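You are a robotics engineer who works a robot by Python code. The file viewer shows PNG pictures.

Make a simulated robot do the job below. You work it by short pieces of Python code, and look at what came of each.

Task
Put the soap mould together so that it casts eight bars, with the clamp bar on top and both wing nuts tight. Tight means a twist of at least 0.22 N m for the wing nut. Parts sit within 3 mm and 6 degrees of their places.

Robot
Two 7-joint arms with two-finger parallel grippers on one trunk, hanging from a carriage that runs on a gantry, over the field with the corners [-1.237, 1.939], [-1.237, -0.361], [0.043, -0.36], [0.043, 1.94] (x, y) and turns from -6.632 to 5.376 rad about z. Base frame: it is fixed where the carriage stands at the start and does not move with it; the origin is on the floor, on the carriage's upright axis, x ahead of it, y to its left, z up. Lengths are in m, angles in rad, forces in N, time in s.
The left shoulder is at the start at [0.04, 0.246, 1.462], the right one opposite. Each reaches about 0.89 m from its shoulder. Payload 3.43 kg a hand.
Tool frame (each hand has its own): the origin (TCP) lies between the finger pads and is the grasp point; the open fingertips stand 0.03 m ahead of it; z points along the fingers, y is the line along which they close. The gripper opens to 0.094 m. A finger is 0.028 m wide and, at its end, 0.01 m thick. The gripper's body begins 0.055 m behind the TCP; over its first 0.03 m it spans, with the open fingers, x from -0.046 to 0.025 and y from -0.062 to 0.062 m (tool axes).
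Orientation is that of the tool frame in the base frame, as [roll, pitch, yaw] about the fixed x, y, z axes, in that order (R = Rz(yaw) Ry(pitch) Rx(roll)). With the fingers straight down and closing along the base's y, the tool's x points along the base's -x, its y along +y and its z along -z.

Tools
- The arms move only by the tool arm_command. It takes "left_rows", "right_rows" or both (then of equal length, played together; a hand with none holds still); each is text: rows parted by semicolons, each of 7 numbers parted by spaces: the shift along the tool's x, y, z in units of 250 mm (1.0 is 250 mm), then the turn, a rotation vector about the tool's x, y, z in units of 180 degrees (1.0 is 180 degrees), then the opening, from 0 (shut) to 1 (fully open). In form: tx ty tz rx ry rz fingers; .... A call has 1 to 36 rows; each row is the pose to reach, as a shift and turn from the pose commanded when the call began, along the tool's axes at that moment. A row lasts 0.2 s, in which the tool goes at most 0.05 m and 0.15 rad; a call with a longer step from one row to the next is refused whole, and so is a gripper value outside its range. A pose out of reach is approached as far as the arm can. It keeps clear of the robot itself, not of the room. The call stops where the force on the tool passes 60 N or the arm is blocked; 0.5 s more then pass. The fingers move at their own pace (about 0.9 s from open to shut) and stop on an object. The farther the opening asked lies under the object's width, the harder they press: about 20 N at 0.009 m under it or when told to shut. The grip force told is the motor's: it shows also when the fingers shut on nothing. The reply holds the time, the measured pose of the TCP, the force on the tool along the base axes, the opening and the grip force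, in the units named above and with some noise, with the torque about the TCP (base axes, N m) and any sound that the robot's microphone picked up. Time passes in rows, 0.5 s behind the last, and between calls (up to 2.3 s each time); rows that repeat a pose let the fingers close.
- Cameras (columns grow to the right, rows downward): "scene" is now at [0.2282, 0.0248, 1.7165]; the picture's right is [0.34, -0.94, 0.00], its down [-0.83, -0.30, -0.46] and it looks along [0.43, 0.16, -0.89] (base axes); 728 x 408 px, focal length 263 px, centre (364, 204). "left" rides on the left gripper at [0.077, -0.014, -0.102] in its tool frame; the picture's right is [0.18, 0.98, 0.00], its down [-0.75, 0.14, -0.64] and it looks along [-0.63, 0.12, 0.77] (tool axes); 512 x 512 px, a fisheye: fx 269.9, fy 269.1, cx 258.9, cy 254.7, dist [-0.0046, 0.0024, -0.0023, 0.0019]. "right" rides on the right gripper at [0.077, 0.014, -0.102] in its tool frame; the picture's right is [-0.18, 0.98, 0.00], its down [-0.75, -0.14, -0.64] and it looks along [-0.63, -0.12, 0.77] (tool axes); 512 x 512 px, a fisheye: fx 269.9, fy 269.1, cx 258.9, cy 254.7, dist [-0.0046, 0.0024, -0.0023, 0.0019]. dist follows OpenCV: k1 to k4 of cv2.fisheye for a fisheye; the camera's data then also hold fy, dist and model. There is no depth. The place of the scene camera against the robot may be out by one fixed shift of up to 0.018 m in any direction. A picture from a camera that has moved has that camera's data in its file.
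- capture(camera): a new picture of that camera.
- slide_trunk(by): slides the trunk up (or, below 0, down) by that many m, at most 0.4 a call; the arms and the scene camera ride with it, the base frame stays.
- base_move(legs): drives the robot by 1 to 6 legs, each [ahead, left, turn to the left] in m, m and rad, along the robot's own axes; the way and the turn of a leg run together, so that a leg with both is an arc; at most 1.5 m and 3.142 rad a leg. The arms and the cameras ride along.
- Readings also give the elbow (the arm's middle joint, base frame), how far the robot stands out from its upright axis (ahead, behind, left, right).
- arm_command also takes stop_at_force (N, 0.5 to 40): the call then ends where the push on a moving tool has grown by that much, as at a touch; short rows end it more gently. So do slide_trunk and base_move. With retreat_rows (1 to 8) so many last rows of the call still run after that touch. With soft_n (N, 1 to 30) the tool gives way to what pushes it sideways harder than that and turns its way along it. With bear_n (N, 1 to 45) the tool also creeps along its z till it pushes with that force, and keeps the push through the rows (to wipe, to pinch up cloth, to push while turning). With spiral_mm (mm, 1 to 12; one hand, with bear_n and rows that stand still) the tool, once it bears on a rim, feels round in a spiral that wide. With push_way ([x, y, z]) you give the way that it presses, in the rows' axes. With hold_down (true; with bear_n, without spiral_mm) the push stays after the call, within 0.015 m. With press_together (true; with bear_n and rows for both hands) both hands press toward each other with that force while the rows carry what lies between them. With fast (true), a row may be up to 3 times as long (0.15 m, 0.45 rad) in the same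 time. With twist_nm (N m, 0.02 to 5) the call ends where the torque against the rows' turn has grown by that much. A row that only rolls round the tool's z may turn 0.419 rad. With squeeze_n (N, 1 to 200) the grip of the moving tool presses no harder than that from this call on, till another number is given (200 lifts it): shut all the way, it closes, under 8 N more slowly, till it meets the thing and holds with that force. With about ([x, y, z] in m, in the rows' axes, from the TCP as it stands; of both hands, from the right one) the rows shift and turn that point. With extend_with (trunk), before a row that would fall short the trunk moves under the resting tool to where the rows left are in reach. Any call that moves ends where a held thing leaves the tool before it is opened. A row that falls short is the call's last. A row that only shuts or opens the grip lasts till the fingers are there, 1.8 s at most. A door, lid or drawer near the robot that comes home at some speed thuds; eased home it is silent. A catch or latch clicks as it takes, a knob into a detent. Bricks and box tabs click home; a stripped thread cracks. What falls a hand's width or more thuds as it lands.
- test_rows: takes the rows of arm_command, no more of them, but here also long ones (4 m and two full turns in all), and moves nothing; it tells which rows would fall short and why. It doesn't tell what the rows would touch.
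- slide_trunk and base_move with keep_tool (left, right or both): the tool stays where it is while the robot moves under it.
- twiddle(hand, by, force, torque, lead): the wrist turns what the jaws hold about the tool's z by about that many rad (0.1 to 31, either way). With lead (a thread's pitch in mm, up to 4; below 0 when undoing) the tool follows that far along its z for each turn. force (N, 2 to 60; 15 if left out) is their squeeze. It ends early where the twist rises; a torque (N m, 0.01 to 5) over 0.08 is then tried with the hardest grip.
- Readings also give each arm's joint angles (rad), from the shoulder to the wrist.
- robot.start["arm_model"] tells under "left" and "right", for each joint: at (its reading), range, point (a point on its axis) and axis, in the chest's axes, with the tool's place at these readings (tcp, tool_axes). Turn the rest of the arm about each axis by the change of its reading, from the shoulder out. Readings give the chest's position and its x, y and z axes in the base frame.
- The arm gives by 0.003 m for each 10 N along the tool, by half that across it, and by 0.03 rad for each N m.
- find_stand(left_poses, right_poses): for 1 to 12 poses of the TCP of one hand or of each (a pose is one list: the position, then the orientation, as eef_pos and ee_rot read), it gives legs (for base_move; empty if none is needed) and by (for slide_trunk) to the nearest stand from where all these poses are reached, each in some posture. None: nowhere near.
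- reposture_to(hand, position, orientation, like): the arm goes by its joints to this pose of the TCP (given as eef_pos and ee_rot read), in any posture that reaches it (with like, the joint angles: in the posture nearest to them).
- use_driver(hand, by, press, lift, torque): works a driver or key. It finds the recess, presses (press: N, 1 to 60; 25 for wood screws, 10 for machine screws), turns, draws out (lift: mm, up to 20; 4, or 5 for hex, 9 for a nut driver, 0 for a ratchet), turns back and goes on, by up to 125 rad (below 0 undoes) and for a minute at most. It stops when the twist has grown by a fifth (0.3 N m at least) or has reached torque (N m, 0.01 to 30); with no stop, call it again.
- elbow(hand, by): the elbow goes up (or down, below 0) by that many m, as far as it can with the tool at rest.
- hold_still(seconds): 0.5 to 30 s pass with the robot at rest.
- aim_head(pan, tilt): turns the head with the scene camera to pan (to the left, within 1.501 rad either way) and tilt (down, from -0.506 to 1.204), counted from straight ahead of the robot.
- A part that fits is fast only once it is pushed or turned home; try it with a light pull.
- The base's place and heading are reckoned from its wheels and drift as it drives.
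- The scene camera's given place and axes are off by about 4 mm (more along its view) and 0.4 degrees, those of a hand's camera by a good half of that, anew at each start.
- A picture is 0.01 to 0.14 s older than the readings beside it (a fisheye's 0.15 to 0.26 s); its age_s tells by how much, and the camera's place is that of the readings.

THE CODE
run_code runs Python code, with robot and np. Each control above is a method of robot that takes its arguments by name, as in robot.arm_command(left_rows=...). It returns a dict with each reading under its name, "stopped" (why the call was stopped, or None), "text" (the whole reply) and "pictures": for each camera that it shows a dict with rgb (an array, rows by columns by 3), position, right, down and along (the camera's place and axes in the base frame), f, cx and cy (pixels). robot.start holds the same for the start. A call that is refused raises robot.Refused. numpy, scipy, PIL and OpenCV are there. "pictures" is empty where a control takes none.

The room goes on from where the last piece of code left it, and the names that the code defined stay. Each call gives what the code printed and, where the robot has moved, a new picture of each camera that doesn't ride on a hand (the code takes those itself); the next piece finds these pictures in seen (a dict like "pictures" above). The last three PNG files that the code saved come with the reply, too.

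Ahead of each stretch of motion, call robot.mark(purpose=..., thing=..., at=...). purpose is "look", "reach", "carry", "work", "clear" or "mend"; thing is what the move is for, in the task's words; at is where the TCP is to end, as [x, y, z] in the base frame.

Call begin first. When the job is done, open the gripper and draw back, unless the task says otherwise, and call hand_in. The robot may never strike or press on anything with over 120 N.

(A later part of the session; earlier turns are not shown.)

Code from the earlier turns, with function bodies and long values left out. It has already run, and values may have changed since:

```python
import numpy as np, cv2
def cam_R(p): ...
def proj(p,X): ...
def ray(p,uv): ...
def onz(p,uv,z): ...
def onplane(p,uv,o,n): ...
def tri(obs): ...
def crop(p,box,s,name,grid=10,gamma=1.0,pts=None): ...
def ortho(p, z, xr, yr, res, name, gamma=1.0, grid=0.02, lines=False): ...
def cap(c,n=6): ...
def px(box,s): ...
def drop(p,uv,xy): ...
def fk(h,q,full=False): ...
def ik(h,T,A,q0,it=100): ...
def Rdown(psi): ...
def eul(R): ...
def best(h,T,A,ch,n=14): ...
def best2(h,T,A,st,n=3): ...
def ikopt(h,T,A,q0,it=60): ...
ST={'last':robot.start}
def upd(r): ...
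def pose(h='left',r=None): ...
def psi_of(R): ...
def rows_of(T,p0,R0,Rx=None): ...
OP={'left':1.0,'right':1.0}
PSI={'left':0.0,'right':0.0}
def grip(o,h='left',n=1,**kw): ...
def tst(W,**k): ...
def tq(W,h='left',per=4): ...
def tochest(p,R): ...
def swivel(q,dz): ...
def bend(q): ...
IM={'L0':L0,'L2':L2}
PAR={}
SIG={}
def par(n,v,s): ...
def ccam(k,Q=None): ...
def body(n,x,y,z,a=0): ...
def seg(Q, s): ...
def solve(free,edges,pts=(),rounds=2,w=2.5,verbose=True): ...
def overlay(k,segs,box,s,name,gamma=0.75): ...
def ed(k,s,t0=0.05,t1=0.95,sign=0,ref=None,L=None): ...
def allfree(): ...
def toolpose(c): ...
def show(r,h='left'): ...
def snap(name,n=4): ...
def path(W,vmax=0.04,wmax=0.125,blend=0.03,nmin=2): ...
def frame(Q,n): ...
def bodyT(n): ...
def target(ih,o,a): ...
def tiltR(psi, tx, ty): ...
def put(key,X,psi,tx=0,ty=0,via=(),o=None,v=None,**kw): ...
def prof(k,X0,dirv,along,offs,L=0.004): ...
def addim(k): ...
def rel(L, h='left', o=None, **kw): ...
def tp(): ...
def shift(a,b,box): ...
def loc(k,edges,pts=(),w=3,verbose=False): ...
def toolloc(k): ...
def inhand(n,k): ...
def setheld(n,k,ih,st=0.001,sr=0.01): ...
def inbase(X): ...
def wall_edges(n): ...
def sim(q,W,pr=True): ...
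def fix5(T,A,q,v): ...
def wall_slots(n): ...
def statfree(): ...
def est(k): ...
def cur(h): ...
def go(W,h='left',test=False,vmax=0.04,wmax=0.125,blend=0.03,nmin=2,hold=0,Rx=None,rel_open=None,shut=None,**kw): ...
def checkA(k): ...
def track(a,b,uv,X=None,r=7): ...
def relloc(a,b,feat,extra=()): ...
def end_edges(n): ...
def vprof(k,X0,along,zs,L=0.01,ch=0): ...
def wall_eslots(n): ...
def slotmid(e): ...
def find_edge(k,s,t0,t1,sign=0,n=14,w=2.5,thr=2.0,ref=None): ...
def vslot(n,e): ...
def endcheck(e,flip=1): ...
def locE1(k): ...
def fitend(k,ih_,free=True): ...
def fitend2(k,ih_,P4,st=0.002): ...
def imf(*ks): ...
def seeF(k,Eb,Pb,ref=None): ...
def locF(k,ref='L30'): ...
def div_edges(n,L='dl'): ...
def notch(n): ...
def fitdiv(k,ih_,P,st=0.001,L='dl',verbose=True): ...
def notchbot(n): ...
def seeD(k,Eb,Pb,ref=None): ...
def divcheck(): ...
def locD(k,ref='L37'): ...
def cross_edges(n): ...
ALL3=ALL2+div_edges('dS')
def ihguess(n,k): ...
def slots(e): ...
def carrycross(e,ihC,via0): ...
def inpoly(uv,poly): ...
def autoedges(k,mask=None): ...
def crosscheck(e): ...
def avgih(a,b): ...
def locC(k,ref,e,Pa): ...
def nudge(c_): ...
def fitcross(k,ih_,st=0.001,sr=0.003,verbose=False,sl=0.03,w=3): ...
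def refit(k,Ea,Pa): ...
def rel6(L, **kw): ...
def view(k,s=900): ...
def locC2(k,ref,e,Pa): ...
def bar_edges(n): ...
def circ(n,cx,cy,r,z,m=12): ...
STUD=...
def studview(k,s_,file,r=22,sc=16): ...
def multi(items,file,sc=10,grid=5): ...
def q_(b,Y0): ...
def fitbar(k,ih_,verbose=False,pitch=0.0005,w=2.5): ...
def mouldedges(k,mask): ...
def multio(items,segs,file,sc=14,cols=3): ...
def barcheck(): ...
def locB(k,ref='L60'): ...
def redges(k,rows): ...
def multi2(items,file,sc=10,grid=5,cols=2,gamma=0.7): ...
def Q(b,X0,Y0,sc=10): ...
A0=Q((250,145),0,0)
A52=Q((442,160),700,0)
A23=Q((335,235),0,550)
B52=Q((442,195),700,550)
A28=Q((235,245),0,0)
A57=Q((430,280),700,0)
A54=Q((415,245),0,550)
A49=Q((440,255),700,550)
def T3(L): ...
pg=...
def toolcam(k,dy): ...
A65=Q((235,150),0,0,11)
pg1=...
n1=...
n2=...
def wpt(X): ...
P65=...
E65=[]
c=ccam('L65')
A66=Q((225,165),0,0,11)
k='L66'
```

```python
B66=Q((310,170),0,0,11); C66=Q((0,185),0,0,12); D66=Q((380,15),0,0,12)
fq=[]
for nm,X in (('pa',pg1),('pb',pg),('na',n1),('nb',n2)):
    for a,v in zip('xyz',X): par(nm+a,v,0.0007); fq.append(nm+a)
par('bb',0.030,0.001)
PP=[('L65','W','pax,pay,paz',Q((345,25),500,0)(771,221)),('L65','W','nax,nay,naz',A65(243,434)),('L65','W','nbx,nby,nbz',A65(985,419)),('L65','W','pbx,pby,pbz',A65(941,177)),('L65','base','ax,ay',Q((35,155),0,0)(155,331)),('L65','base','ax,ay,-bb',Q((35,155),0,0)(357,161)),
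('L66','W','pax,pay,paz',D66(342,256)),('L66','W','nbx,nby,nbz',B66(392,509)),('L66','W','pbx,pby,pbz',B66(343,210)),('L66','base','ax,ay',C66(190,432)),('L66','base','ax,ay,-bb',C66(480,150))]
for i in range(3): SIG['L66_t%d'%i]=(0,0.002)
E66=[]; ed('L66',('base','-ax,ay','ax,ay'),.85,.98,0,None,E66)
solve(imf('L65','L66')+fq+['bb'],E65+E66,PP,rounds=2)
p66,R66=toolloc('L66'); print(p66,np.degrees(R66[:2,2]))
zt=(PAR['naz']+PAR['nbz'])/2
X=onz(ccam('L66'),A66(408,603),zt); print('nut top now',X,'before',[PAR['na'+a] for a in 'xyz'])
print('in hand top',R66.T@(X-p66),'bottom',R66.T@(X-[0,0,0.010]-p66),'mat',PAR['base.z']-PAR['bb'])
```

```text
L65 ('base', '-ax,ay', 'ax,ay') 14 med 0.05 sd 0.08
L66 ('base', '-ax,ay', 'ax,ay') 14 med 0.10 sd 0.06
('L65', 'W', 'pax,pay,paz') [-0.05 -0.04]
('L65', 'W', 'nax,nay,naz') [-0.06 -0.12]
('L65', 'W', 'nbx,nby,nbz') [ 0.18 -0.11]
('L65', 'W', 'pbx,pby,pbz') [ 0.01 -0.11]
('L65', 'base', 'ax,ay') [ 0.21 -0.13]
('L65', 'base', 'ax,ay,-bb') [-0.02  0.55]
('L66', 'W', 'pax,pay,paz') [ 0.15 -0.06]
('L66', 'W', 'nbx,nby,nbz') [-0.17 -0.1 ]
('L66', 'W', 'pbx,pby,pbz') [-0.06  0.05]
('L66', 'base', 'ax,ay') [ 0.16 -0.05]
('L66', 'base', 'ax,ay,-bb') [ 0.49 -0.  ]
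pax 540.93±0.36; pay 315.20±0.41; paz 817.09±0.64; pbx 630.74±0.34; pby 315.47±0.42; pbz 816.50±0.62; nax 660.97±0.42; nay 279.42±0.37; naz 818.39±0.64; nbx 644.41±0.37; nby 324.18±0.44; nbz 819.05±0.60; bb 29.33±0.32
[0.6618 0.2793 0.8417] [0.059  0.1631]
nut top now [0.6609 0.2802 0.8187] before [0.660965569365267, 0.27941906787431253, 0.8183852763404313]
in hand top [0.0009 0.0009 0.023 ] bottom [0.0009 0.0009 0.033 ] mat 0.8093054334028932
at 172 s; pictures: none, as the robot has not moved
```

```python
keyN=np.array([0.0009,0.0002,0.0325])
SL_=frame(PAR,'base')(0,PAR['sy'],PAR['sh']); SR_=frame(PAR,'base')(0,-PAR['sy'],PAR['sh']); print(SL_,SR_)
ps0=np.radians(140)
est('L66')
AN=dict(key=keyN,X=SL_+[0,0,0.006],psi=ps0,via=[(0.6618,0.2793,0.87,PSI['left'],0,0.015),(0.645,0.245,0.945,0.7,0),(0.60,0.16,0.968,1.7,0),(0.574,0.105,0.966,ps0-0.08,0)],v=0.008,blend=0.02,hold=2,wmax=0.14)
T=put(**AN,test=True); print(np.round(T[:,:4],3))
q=np.array(ST['last']['left_joint angles'])
for t in T: 
    q,er=ik('left',*tochest(t[:3],Rdown(t[3])),q)
print(q)
for a in np.radians([140,90,40,-10,-60,-110,-160]):
    q,er=ik('left',*tochest(T[-1,:3]-[0,0,0.006],Rdown(a)),q); print(round(np.degrees(a)),np.round(q,2),er<1e-4)
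```

```text
[0.5731 0.1025 0.9187] [ 0.5729 -0.2018  0.9187]
23 rows: every row is in reach
[[0.662 0.279 0.847 0.101]
 [0.662 0.279 0.86  0.104]
 [0.66  0.277 0.876 0.154]
 [0.657 0.269 0.893 0.289]
 [0.653 0.261 0.91  0.427]
 [0.649 0.253 0.928 0.564]
 [0.645 0.244 0.943 0.702]
 [0.639 0.233 0.948 0.839]
 [0.633 0.221 0.951 0.977]
 [0.626 0.21  0.955 1.114]
 [0.62  0.198 0.958 1.252]
 [0.614 0.186 0.961 1.389]
 [0.608 0.175 0.964 1.527]
 [0.602 0.163 0.967 1.664]
 [0.596 0.152 0.968 1.802]
 [0.591 0.14  0.967 1.939]
 [0.585 0.129 0.967 2.077]
 [0.58  0.117 0.966 2.214]
 [0.575 0.107 0.965 2.345]
 [0.573 0.104 0.96  2.421]
 [0.572 0.103 0.957 2.443]
 [0.572 0.103 0.957 2.443]
 [0.572 0.103 0.957 2.443]]
[ 0.2439  0.2372 -0.2232  1.4681  1.2637 -1.8643  1.6117]
140 [ 0.24  0.21 -0.2   1.45  1.27 -1.84  1.59] True
90 [ 0.18  0.16 -0.08  1.53  0.92 -1.78  0.96] True
40 [ 0.14  0.1   0.04  1.58  0.55 -1.75  0.35] True
-10 [ 0.12  0.05  0.16  1.61  0.18 -1.74 -0.26] True
-60 [ 0.13  0.    0.28  1.61 -0.2  -1.74 -0.87] True
-110 [ 0.17 -0.04  0.4   1.58 -0.58 -1.75 -1.48] True
-160 [ 0.24 -0.07  0.51  1.52 -0.95 -1.78 -2.09] True
at 172 s; pictures: scene
```

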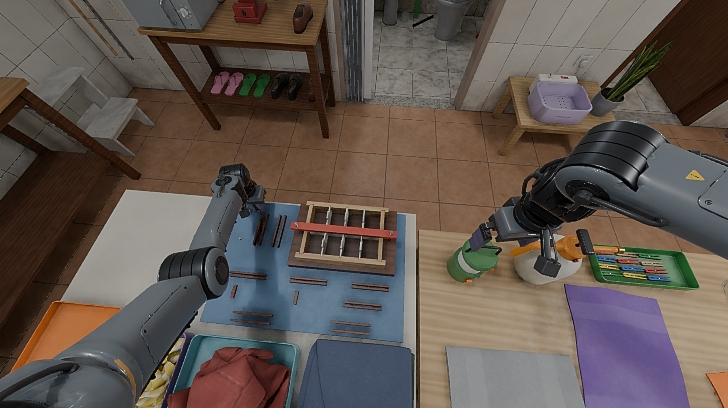

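```python
robot.mark(purpose='carry',thing='first wing nut',at=[0.573,0.1025,0.951])
r=upd(robot.slide_trunk(by=0.06)); show(r); print(r['chest position'])
AN=dict(key=keyN,X=SL_+[0,0,0.006],psi=ps0,via=[(0.645,0.245,0.945,0.7,0),(0.60,0.16,0.968,1.7,0),(0.574,0.105,0.966,ps0-0.08,0)],v=0.008,blend=0.02,hold=2,wmax=0.14)
T=put(**AN,test=True)
print(tq([(0.645,0.245,0.945,0.7),(0.60,0.16,0.968,1.7),(0.573,0.1025,0.951,ps0),(0.573,0.1025,0.948,ps0-5.4)])[0])
snap('L67'); crop(IM['L67'],(225,165,315,265),11,'c.png',grid=5,gamma=0.5)
```

```text
t 173.4 stop None | p [0.6609 0.2794 0.9003] psi 5.64 tilt [0.12 0.1 ] F [0.2, 1.0, -0.3] T [0.02, -0.03, -0.01] w 0.0155 gf 20.0 q [ 0.53  0.3   0.46  0.62 -0.01 -1.22 -0.18]
[0.0367, -0.1091, 1.505]
21 rows: every row is in reach
every row is in reach
at 173 s; pictures: scene, c.png
```

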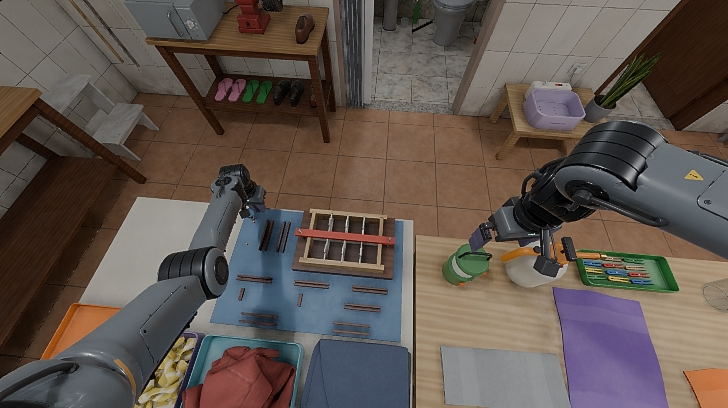

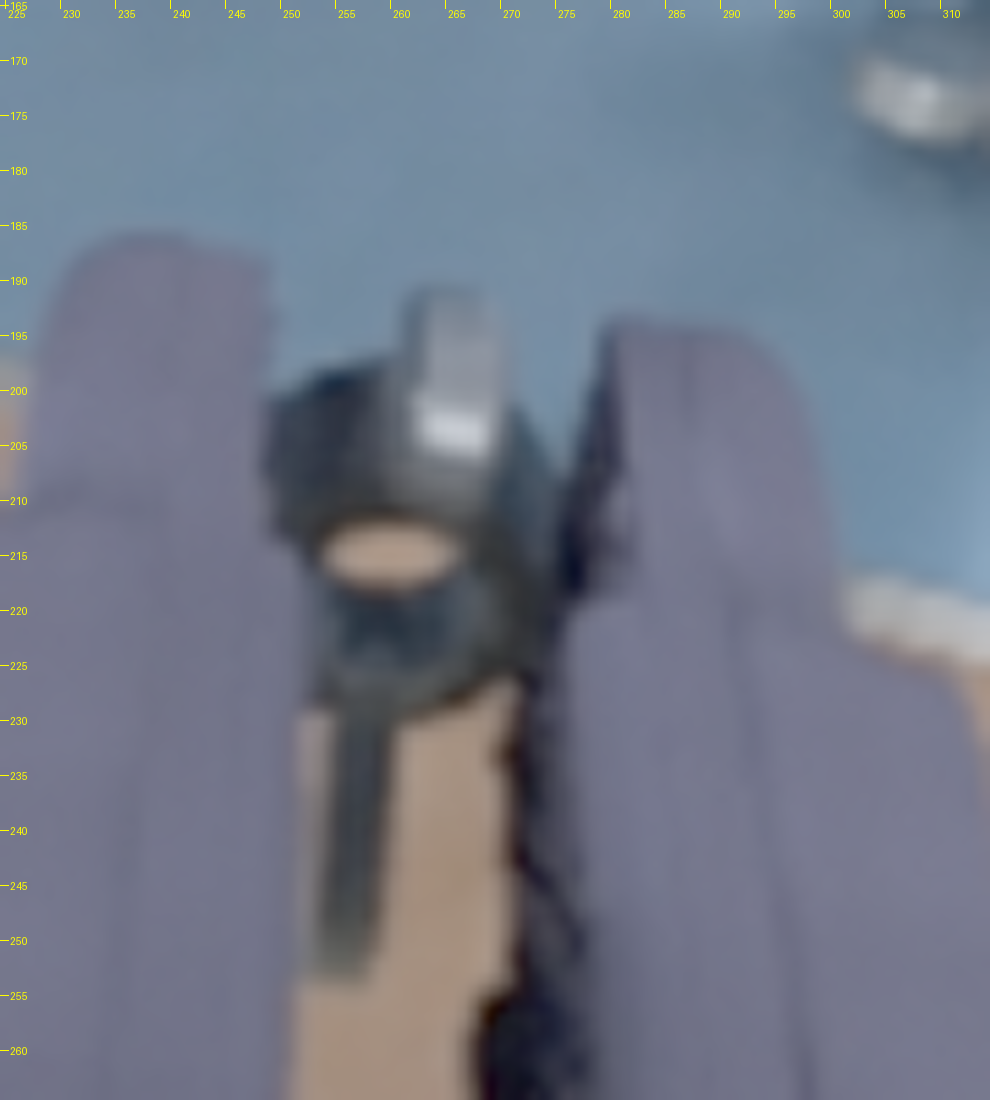

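```python
tc=toolcam('L67',0)
print('bore mid',onz(tc,A66(388,553),0.0278)*1e3)
m_=onz(tc,A66(388,553),0.0278); keyN=np.array([(0.0009+m_[0])/2,m_[1],0.0328]); print(keyN)
AN['key']=keyN
r=put(**AN)
snap('L68'); view('L68')
overlay('L68',ALL3+STUD,(100,0,460,320),3,'o.png')
```

```text
bore mid [ 0.7041 -0.0929 27.8   ]
[ 0.0008 -0.0001  0.0328]
t 177.7 stop None | p [0.5736 0.1022 0.9575] psi 140.28 tilt [-0.01 -0.16] F [0.2, 0.0, -0.1] T [-0.03, -0.02, 0.0] w 0.0155 gf 19.8 q [ 0.28 -0.02  0.09  1.28  1.2  -1.53  1.42]
   key at [0.5743 0.1017 0.9247] err mm [ 1.24 -0.87  0.06] dpsi 0.28
L68 [0.5735 0.1023 0.9574]
at 178 s; pictures: scene, L68_v.png, o.png
```

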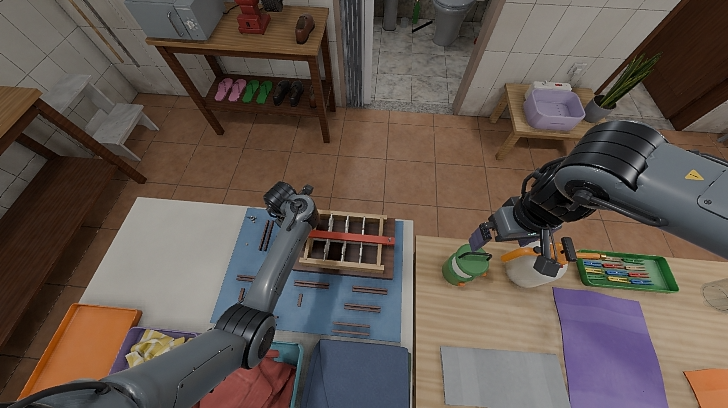

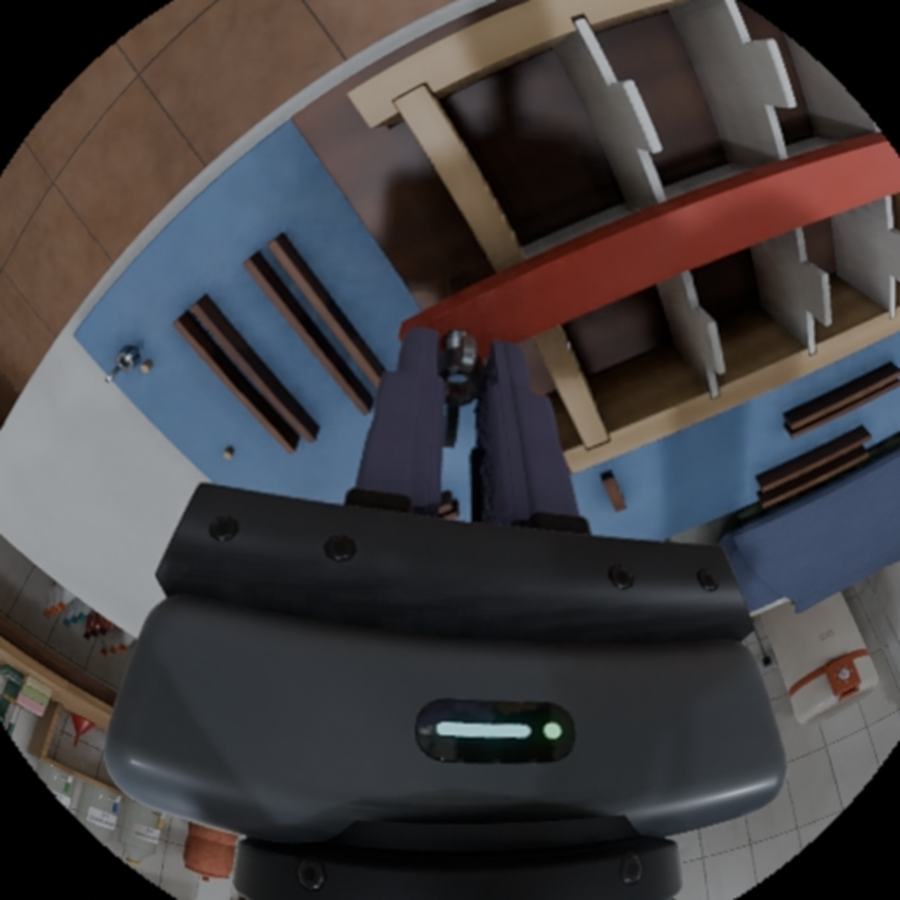

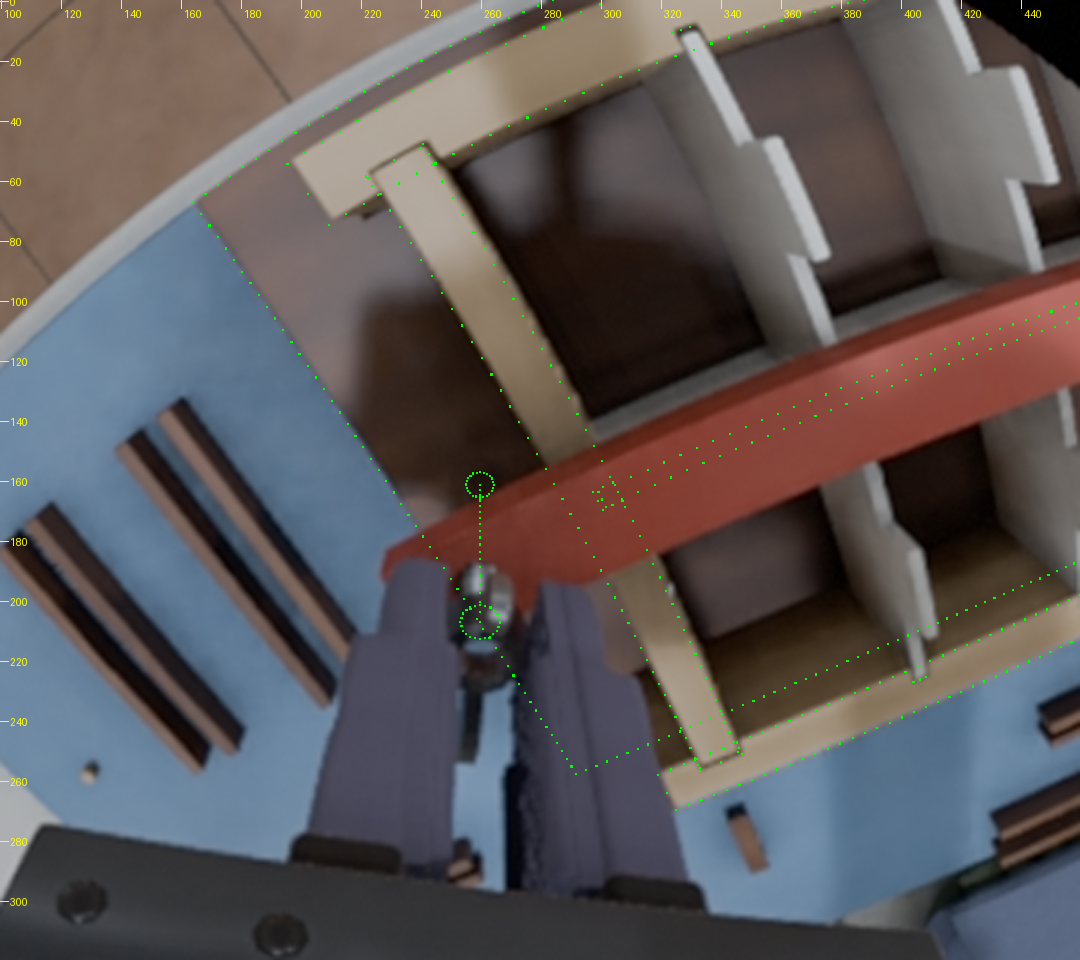

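```python
MN=[np.array([(220,180),(305,188),(322,225),(338,292),(420,305),(512,400),(512,512),(0,512),(0,330),(110,272),(190,275),(208,208)],float)]
def barmask(k):
    b=frame(PAR,'base'); c=ccam(k); ys=np.linspace(-0.174,0.174,30); out=[]
    for i in range(len(ys)-1):
        pts=np.array([proj(c,b(sx*0.0145,y,z)) for y in ys[i:i+2] for sx in (-1,1) for z in (0.049,0.066)],np.float32)
        if np.all(np.abs(pts-256)<400): out.append(cv2.convexHull(pts)[:,0].astype(float))
    for e_ in (-PAR['sp'],0,PAR['sp']):
        for sx in (-1,1):
            pts=np.array([proj(c,b(sx*x,e_+dy,z)) for x in (0.033,0.063) for dy in (-0.004,0.004) for z in (0.05,0.068)],np.float32)
            if np.all(np.abs(pts-256)<400): out.append(cv2.convexHull(pts)[:,0].astype(float))
    return out
def locM(k,extra=(),pts=(),verbose=False,w=3.5):
    E_=mouldedges(k,MN+barmask(k))
    for s_,t0,t1 in extra: ed(k,s_,t0,t1,0,None,E_)
    for i in range(3): SIG[k+'_t%d'%i]=(0,0.0015); SIG[k+'_r%d'%i]=(0,0.002)
    solve(imf(k),E_,pts,rounds=3,w=w,verbose=verbose)
def nutcheck(k,S_,key=None):
    p,R=toolloc(k); X=p+R@(keyN if key is None else key); print('nut-stud mm',np.round((X-S_)*1e3,2),'tilt',np.round(np.degrees(R[:2,2]),2),'psi %.1f'%np.degrees(psi_of(R)),'TCP',np.round(p,4)); return (X-S_)*1e3
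EXL=[(('base','-ax,ay','ax,ay'),.58,.97),(('base','ax,-ay','ax,ay'),.82,.98)]
locM('L68',EXL,verbose=True); nutcheck('L68',SL_)
overlay('L68',STUD,(235,175,285,235),16,'o.png',gamma=0.5)
```

```text
L68 ('wN', 'wt,-wl', 'wt,wl') 14 med -0.00 sd 0.03
L68 ('wN', 'wt,-wl', 'wt,wl') 14 med -0.00 sd 0.04
L68 ('wN', 'wt,-wl', 'wt,wl') 14 med -0.10 sd 0.08
L68 ('wN', '-wt,-wl', '-wt,wl') 12 med -0.10 sd 0.18
L68 ('wF', 'wt,-wl', 'wt,wl') 14 med 0.10 sd 0.08
L68 ('wF', 'wt,-wl', 'wt,wl') 14 med 0.10 sd 0.05
L68 ('wF', '-wt,-wl', '-wt,wl') 14 med 0.10 sd 0.10
L68 ('wF', '-wt,-wl', 'wt,-wl') 14 med 0.21 sd 0.05
L68 ('eL', '-el,et', 'el,et') 14 med -0.30 sd 0.05
L68 ('eL', '-el,et', 'el,et') 14 med -0.40 sd 0.15
L68 ('eL', '-el,-et', 'el,-et') 14 med -0.55 sd 0.53
L68 ('eL', '-el,-et', 'el,-et') 14 med -1.10 sd 0.34
L68 ('base', '-ax,ay', 'ax,ay') 14 med 1.04 sd 0.52
L68 ('base', 'ax,-ay', 'ax,ay') 14 med 0.20 sd 0.05

nut-stud mm [0.52 0.11 6.15] tilt [ 0.05 -0.22] psi 140.4 TCP [0.5729 0.1032 0.9576]
at 178 s; pictures: o.png
```

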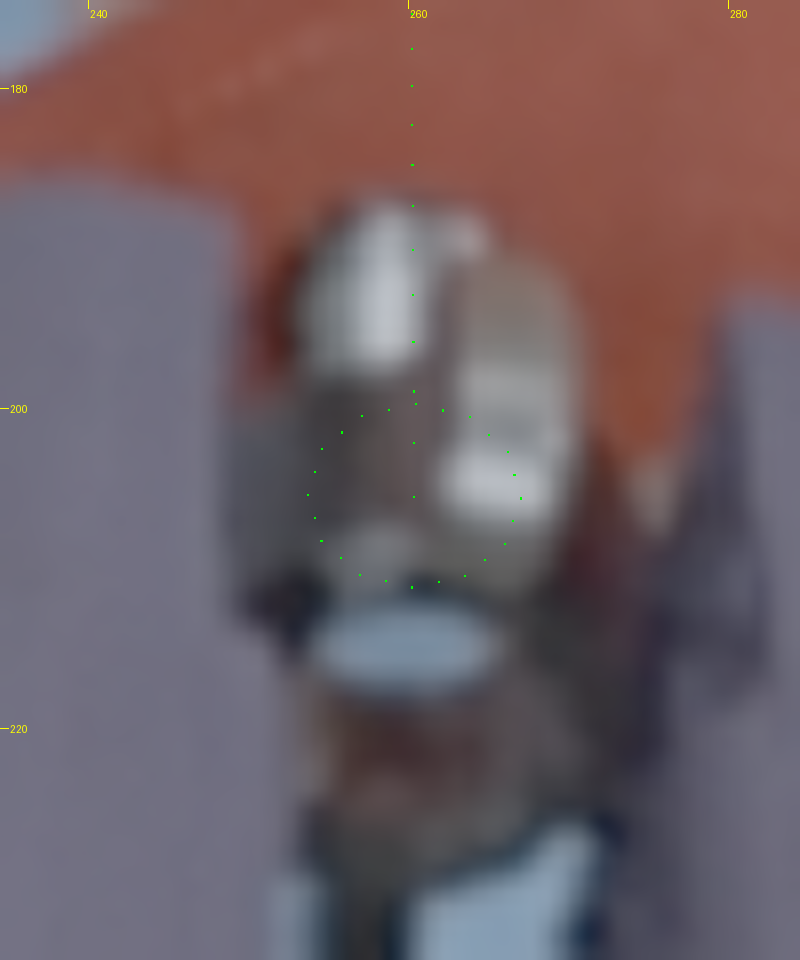

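```python
zs_=[1,2.5,4,5.2,6.2,7.0,7.8,8.6,9.4]
r=rel([(-0.3*min(1,z/2.5),0.1*min(1,z/2.5),-z) for z in zs_],stop_at_force=3)
snap('L69'); locM('L69',EXL); nutcheck('L69',SL_)
overlay('L69',STUD,(235,175,285,235),16,'o.png',gamma=0.5)
```

```text
t 179.7 stop None | p [0.5719 0.1019 0.9486] psi 140.25 tilt [-0.03 -0.16] F [-0.3, 0.3, -1.2] T [0.01, 0.0, -0.01] w 0.0155 gf 19.9 q [ 0.28 -0.05  0.14  1.26  1.16 -1.48  1.42]

nut-stud mm [-0.12  0.58 -1.35] tilt [ 0.07 -0.2 ] psi 140.3 TCP [0.5722 0.1037 0.9501]
at 180 s; pictures: scene, o.png
```

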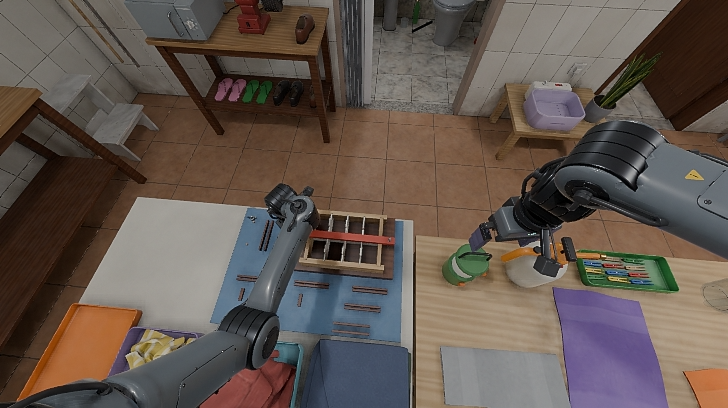

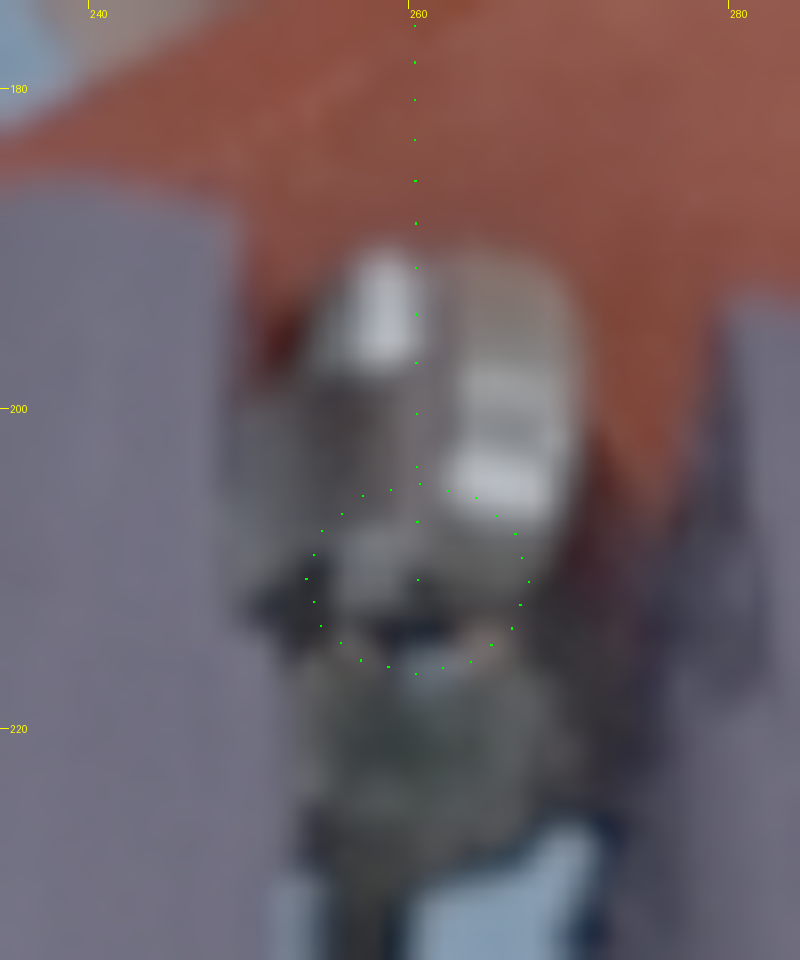

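```python
zs_=[0.6,1.3,2.0,2.7,3.4,4.1,4.8,5.5]
r=rel([(0,0,-z) for z in zs_],stop_at_force=3)
snap('L70'); locM('L70',EXL); nutcheck('L70',SL_)
overlay('L70',STUD,(235,175,285,235),16,'o.png',gamma=0.5)
```

```text
t 181.7 stop None | p [0.5726 0.1022 0.9433] psi 140.18 tilt [ 0.01 -0.25] F [-0.1, -0.5, 0.5] T [0.01, -0.03, 0.0] w 0.0155 gf 20.5 q [ 0.29 -0.07  0.17  1.25  1.13 -1.45  1.42]

nut-stud mm [-0.07  0.98 -7.54] tilt [ 0.16 -0.28] psi 140.3 TCP [0.5722 0.1041 0.9439]
at 182 s; pictures: scene, o.png
```

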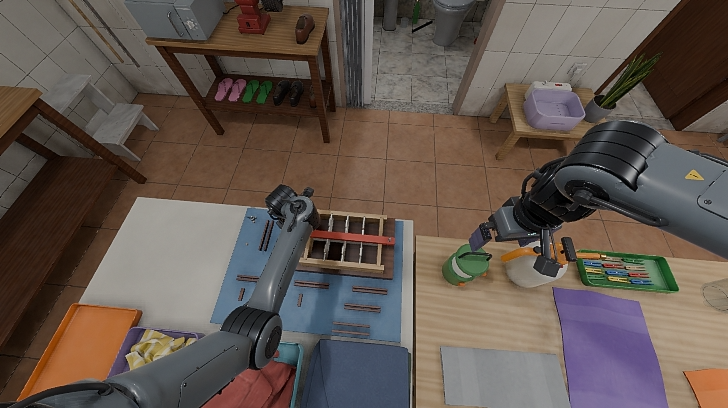

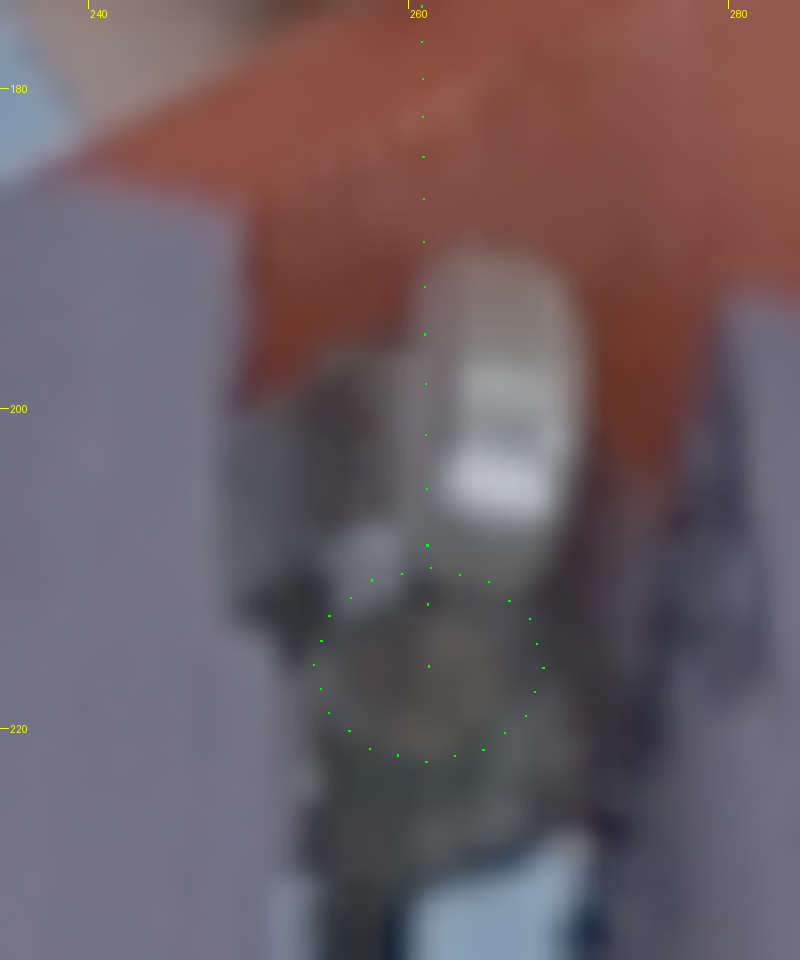

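```python
zs_=[0.7,1.5,2.3,3.1,3.9,4.7,5.5,6.3,7.1,7.9,8.7]
r=rel([(0,0,-z) for z in zs_],stop_at_force=3)
snap('L71'); locM('L71',EXL); nutcheck('L71',SL_)
overlay('L71',STUD,(235,175,285,235),16,'o.png',gamma=0.5)
```

```text
t 183.1 stop stopped in row 4 (left hand): the force on the tool changed by as much as was asked; the commanded pose now lies on the row's line, as far along as the tool got | p [0.5724 0.1024 0.9423] psi 140.26 tilt [-0.04 -0.18] F [0.3, 0.1, 0.4] T [0.01, 0.02, 0.0] w 0.0154 gf 20.7 q [ 0.29 -0.07  0.18  1.24  1.13 -1.44  1.42]
    ["stopped in row 4 (left hand): the force on the tool changed by as much as was asked; the commanded pose now lies on the row's line, as far along as the tool got"]

nut-stud mm [-0.13  0.55 -9.97] tilt [ 0.1  -0.23] psi 140.4 TCP [0.5722 0.1037 0.9415]
at 183 s; pictures: scene, o.png
```

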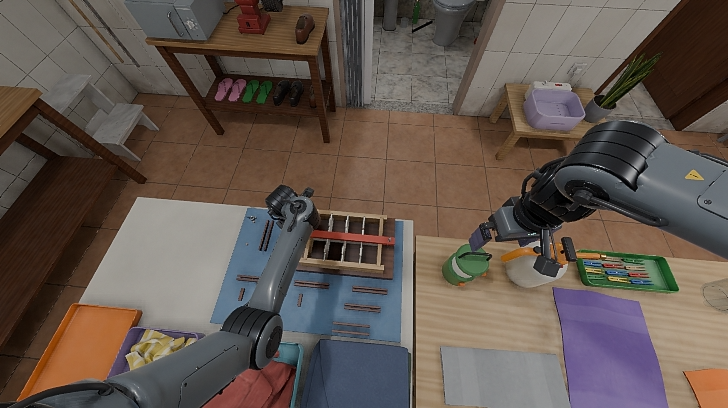

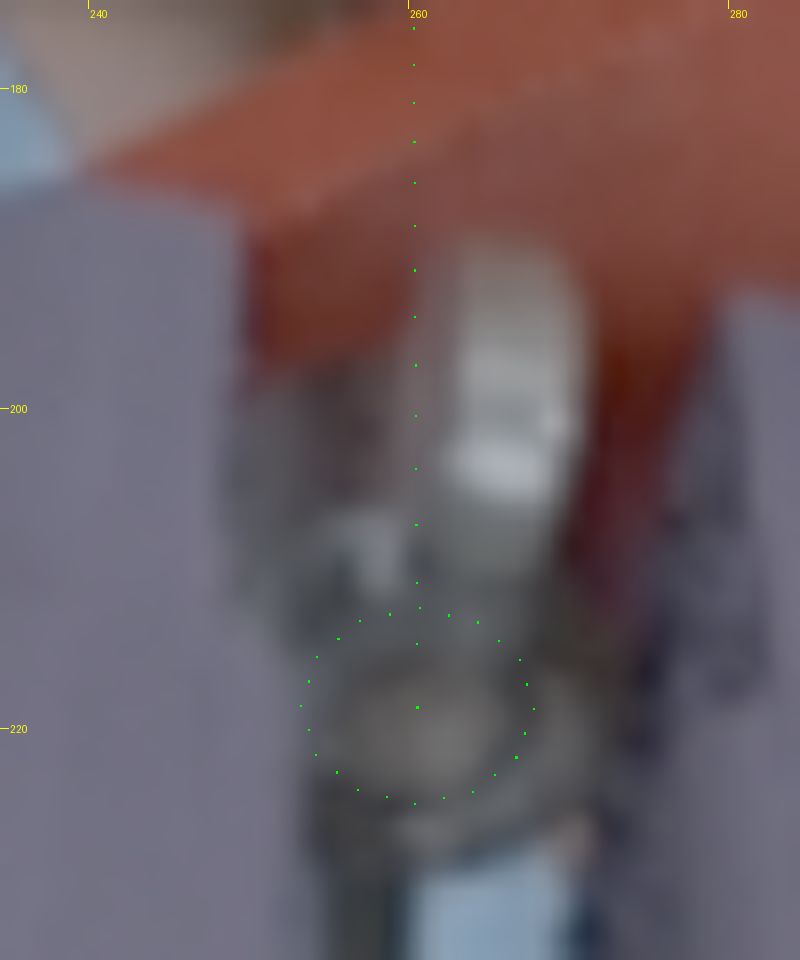

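```python
def rollrows(ang,step,o,dz=0.0,ramp=2):
    n=max(2,int(np.ceil(abs(ang)/step+ramp*0.75))); t=np.arange(1,n+1.); ra=min(ramp*0.75,n/2)
    f=np.where(t<ra,t**2/(2*ra),np.where(t>n-ra,(n-ra)-(n-t)**2/(2*ra),t-ra/2))/(n-ra)
    return [(0,0,dz*u,ang*u,o) for u in f]
def R2s(L): return '; '.join('%.6f %.6f %.6f 0 0 %.6f %.4f'%(w[0]/0.25,w[1]/0.25,w[2]/0.25,w[3]/np.pi,w[4]) for w in L)
def run(L,**kw):
    r=upd(robot.arm_command(left_rows=R2s(L),**kw)); OP['left']=L[-1][4]
    a=psi_of(pose('left')[1]); g=PSI['left']-L[-1][3]
    if r['stopped']: 
        import re; m=re.search(r'row (\d+)',r['stopped'])
        if m: g=PSI['left']-L[int(m.group(1))-1][3]; OP['left']=L[int(m.group(1))-1][4]
    PSI['left']=a+2*np.pi*np.round((g-a)/(2*np.pi)); show(r); return r
robot.mark(purpose='work',thing='first wing nut',at=[0.573,0.1025,0.937])
try:
    r=run(rollrows(5.15,0.28,0),bear_n=4,about=[0.0009,0.0001,0.0],twist_nm=0.15)
except robot.Refused as ex:
    print('refused',ex)
snap('L72'); view('L72')
```

```text
t 187.4 stop None | p [0.5724 0.1025 0.9407] psi -154.99 tilt [-0.04 -0.36] F [-1.0, -1.3, 3.9] T [-0.02, 0.01, 0.04] w 0.0155 gf 20.1 q [ 0.27  0.26  0.14  1.19 -1.26 -1.35 -1.41]
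L72 [0.5726 0.102  0.9411]
at 187 s; pictures: scene, L72_v.png
```

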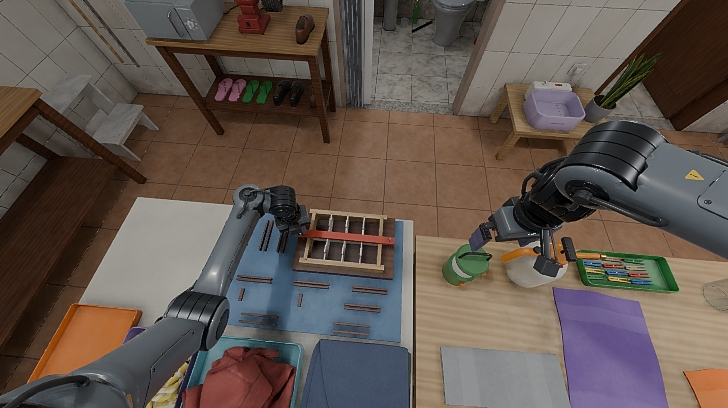

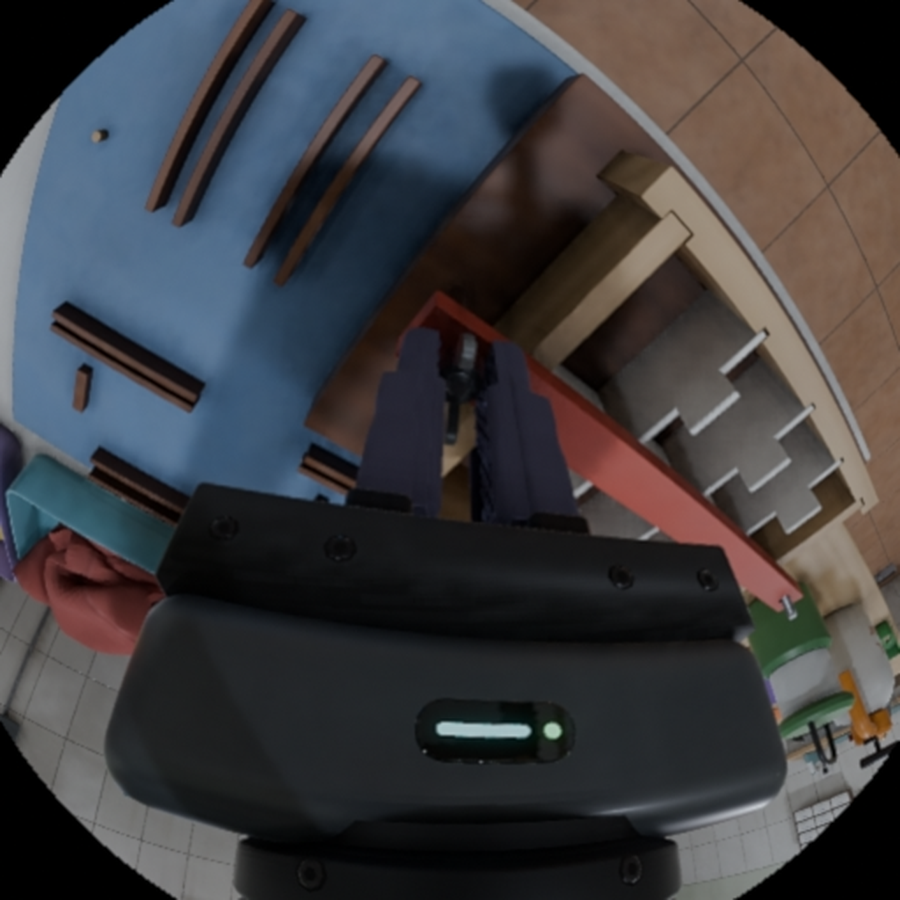

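```python
EX2=[(('base','-ax,ay','ax,ay'),.05,.3),(('base','-ax,ay','ax,ay'),.55,.97),(('base','ax,-ay','ax,ay'),.85,.98)]
locM('L72',EX2[2:],verbose=True); nutcheck('L72',SL_)
overlay('L72',STUD,(235,175,285,260),12,'o.png',gamma=0.45)
crop(IM['L71'],(235,175,285,260),12,'c.png',gamma=0.45,grid=20)
print(ST['last']['text'])
print([ (k,v) for k,v in ST['last'].items() if 'allow' in k])
```

```text
L72 ('wF', 'wt,-wl', 'wt,wl') 13 med -0.73 sd 0.57
L72 ('wF', '-wt,-wl', '-wt,wl') 6 med -0.41 sd 0.74
L72 ('wF', '-wt,wl', 'wt,wl') 10 med -0.21 sd 0.12
L72 ('wF', '-wt,-wl', 'wt,-wl') 11 med 0.06 sd 0.43
L72 ('eR', '-el,et', 'el,et') 10 med 0.54 sd 0.68
L72 ('eR', '-el,-et', 'el,-et') 13 med -0.23 sd 0.11
L72 ('base', 'ax,-ay', 'ax,ay') 14 med -0.42 sd 0.56

nut-stud mm [  1.16  -0.91 -11.75] tilt [-0.18 -0.28] psi -155.0 TCP [0.5736 0.1014 0.9397]
time: 187.4
left_eef_pos: [0.5722, 0.1029, 0.9402]
left_ee_rot: [3.135, 0.003, 0.437]
left_ft_force: [-1.0, -1.3, 3.9]
left_wrist_torque: [-0.02, 0.01, 0.04]
left_grip_width: 0.0155
left_grasp_force: 20.1
left_joint angles: [0.267, 0.257, 0.143, 1.194, -1.262, -1.349, -1.407]
left_elbow: [0.2716, 0.1784, 1.196]
right_eef_pos: [0.477, -0.4063, 1.242]
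right_ee_rot: [-3.139, -0.001, -2.948]
right_ft_force: [-0.3, 0.2, 0.7]
right_wrist_torque: [-0.02, -0.01, -0.01]
right_grip_width: 0.0936
right_grasp_force: 0.0
right_joint angles: [1.892, 0.546, -2.021, 1.738, -1.255, 0.222, 2.292]
right_elbow: [0.2611, -0.5775, 1.5868]
left joints allow a turn about the tool's z of: [2.269, -6.283]
trunk travel left (down, up): [-0.657, 0.124]
robot x, y, heading: [0.0387, -0.1099, -0.251]
stands out: [0.551, 0.094, 0.463, 0.477]
chest position: [0.037, -0.1091, 1.5055]
chest axes: [[0.9683, -0.2499, 0.0001], [0.2499, 0.9683, 0.0001], [-0.0001, 0.0, 1.0]]
head pan, tilt: [0.349, 1.093]
[("left joints allow a turn about the tool's z of", [2.269, -6.283])]
at 187 s; pictures: o.png, c.png
```

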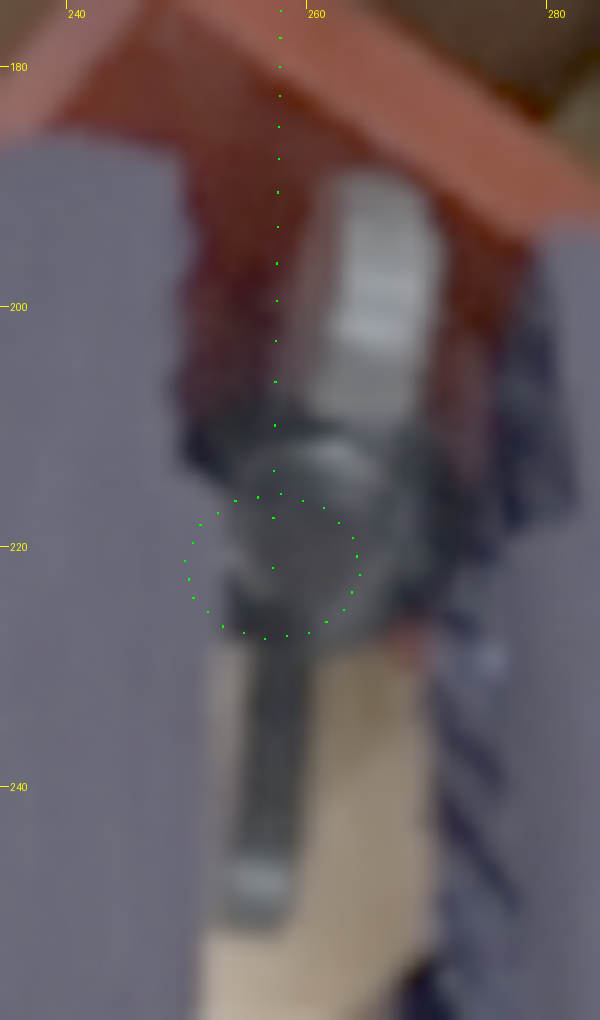

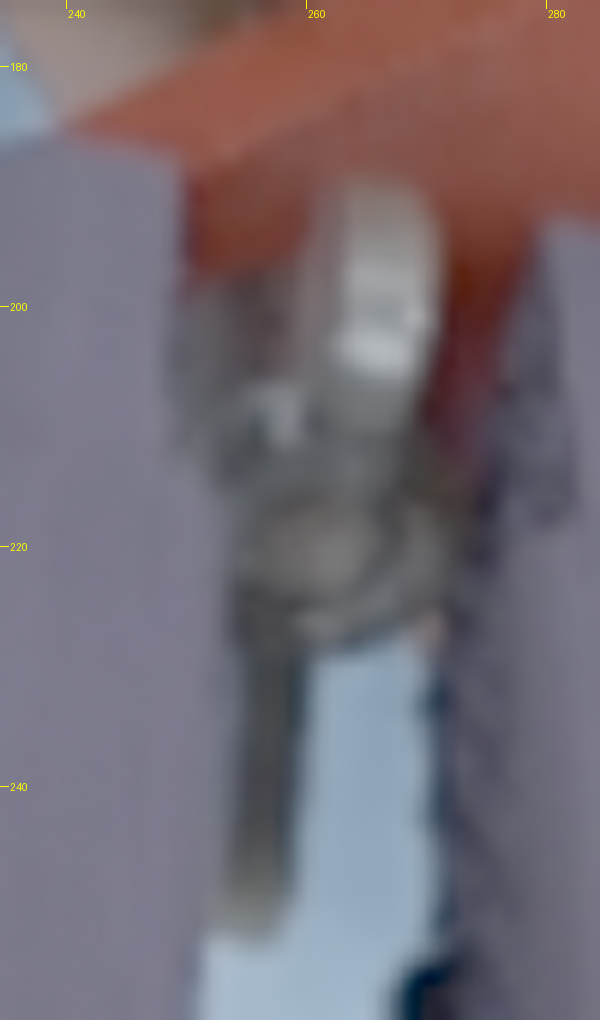

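```python
tc=toolcam('L72',0); F72=Q((235,175),0,0,12)
m_=onz(tc,F72(300,552),toolloc('L72')[0][2]-SL_[2]); print('stud in tool',m_*1e3)
def back(ang,dx=0,dy=0,dz=0,o=0.52,step=0.40):
    L=[(0,0,0,0,o)]
    Lr=rollrows(-ang,step,o)
    for w in Lr:
        u=w[3]/-ang; L.append((dx*u,dy*u,dz*u,w[3],o))
    L.append((dx,dy,dz,-ang,0))
    return L
Lb=back(2*np.pi,dx=m_[0],dy=0,dz=-0.0022)
print(len(Lb),robot.test_rows(left_rows=R2s(Lb))['text'])
r=run(Lb)
snap('L73'); crop(IM['L73'],(235,175,285,260),12,'c.png',gamma=0.45,grid=20)
```

```text
stud in tool [ 1.1548 -0.3094 21.0585]
20 every row is in reach
t 193.1 stop None | p [0.573  0.1027 0.9409] psi -154.75 tilt [ 0.05 -0.06] F [-0.1, -0.8, 0.7] T [-0.01, -0.02, 0.03] w 0.0154 gf 20.1 q [ 0.35 -0.13  0.27  1.2   1.25 -1.36  2.37]
at 193 s; pictures: scene, c.png
```

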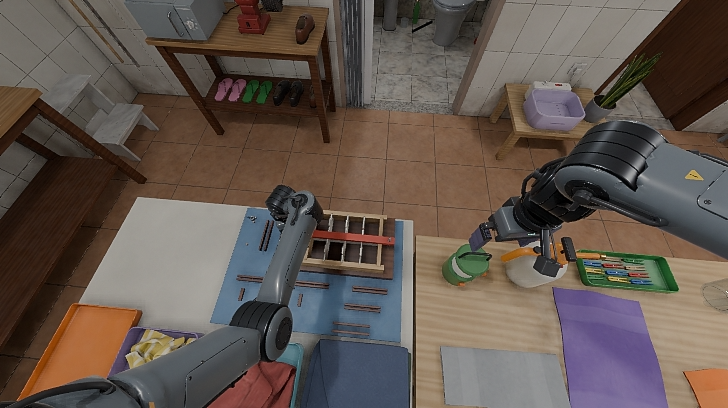

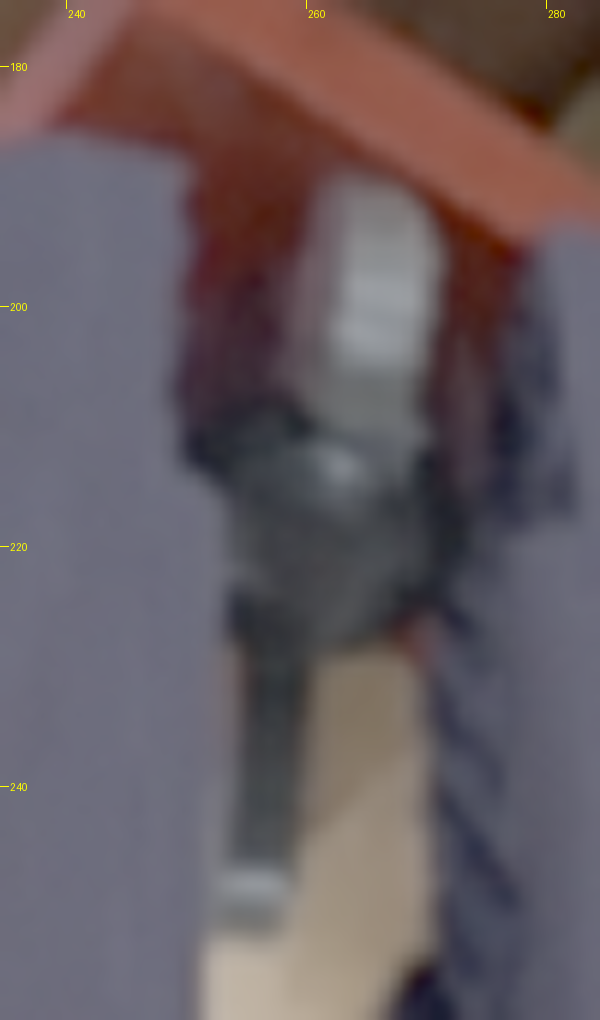

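```python
r=run(rollrows(2*np.pi,0.34,0),bear_n=3,about=[0.0006,0.0,0.0],twist_nm=0.14)
snap('L74'); crop(IM['L74'],(235,175,285,260),12,'c.png',gamma=0.45,grid=20)
def relloc(k,ref,pts):
    # pose of picture k from picture ref by tracked points on known planes
    P_=[]
    for uv,z in pts:
        X=onz(ccam(ref),uv,z); P_.append((k,'W',wpt(X),track(ref,k,uv,X)))
    for i in range(3): SIG[k+'_t%d'%i]=(0,0.002); SIG[k+'_r%d'%i]=(0,0.003)
    solve(imf(k),[],P_,rounds=1,verbose=False)
    print(k,'moved mm',np.round((toolloc(k)[0]-toolloc(ref)[0])*1e3,2))
s=900/512
TP=[((99/s,135/s),0.817),((380/s,60/s),0.823),((417/s,83/s),0.823),((151/s,208/s),0.823),((281/s,282/s),0.823),((580/s,78/s),0.8386),((668/s,167/s),0.8886),((690/s,236/s),0.8886),((765/s,332/s),0.8886),((308/s,424/s),0.8386),((66/s,305/s),0.815),((679/s,408/s),0.8886)]
relloc('L73','L72',TP); relloc('L74','L72',TP)
```

```text
t 197.4 stop None | p [0.5731 0.1015 0.9408] psi -155.04 tilt [ 0.02 -0.26] F [-0.8, 0.4, 3.4] T [-0.01, 0.05, 0.01] w 0.0154 gf 20.3 q [ 0.31  0.37 -0.06  1.16 -1.34 -1.18 -1.2 ]

L73 moved mm [-0.28 -0.26  0.43]

L74 moved mm [ 0.43  0.09 -0.61]
at 197 s; pictures: scene, c.png
```

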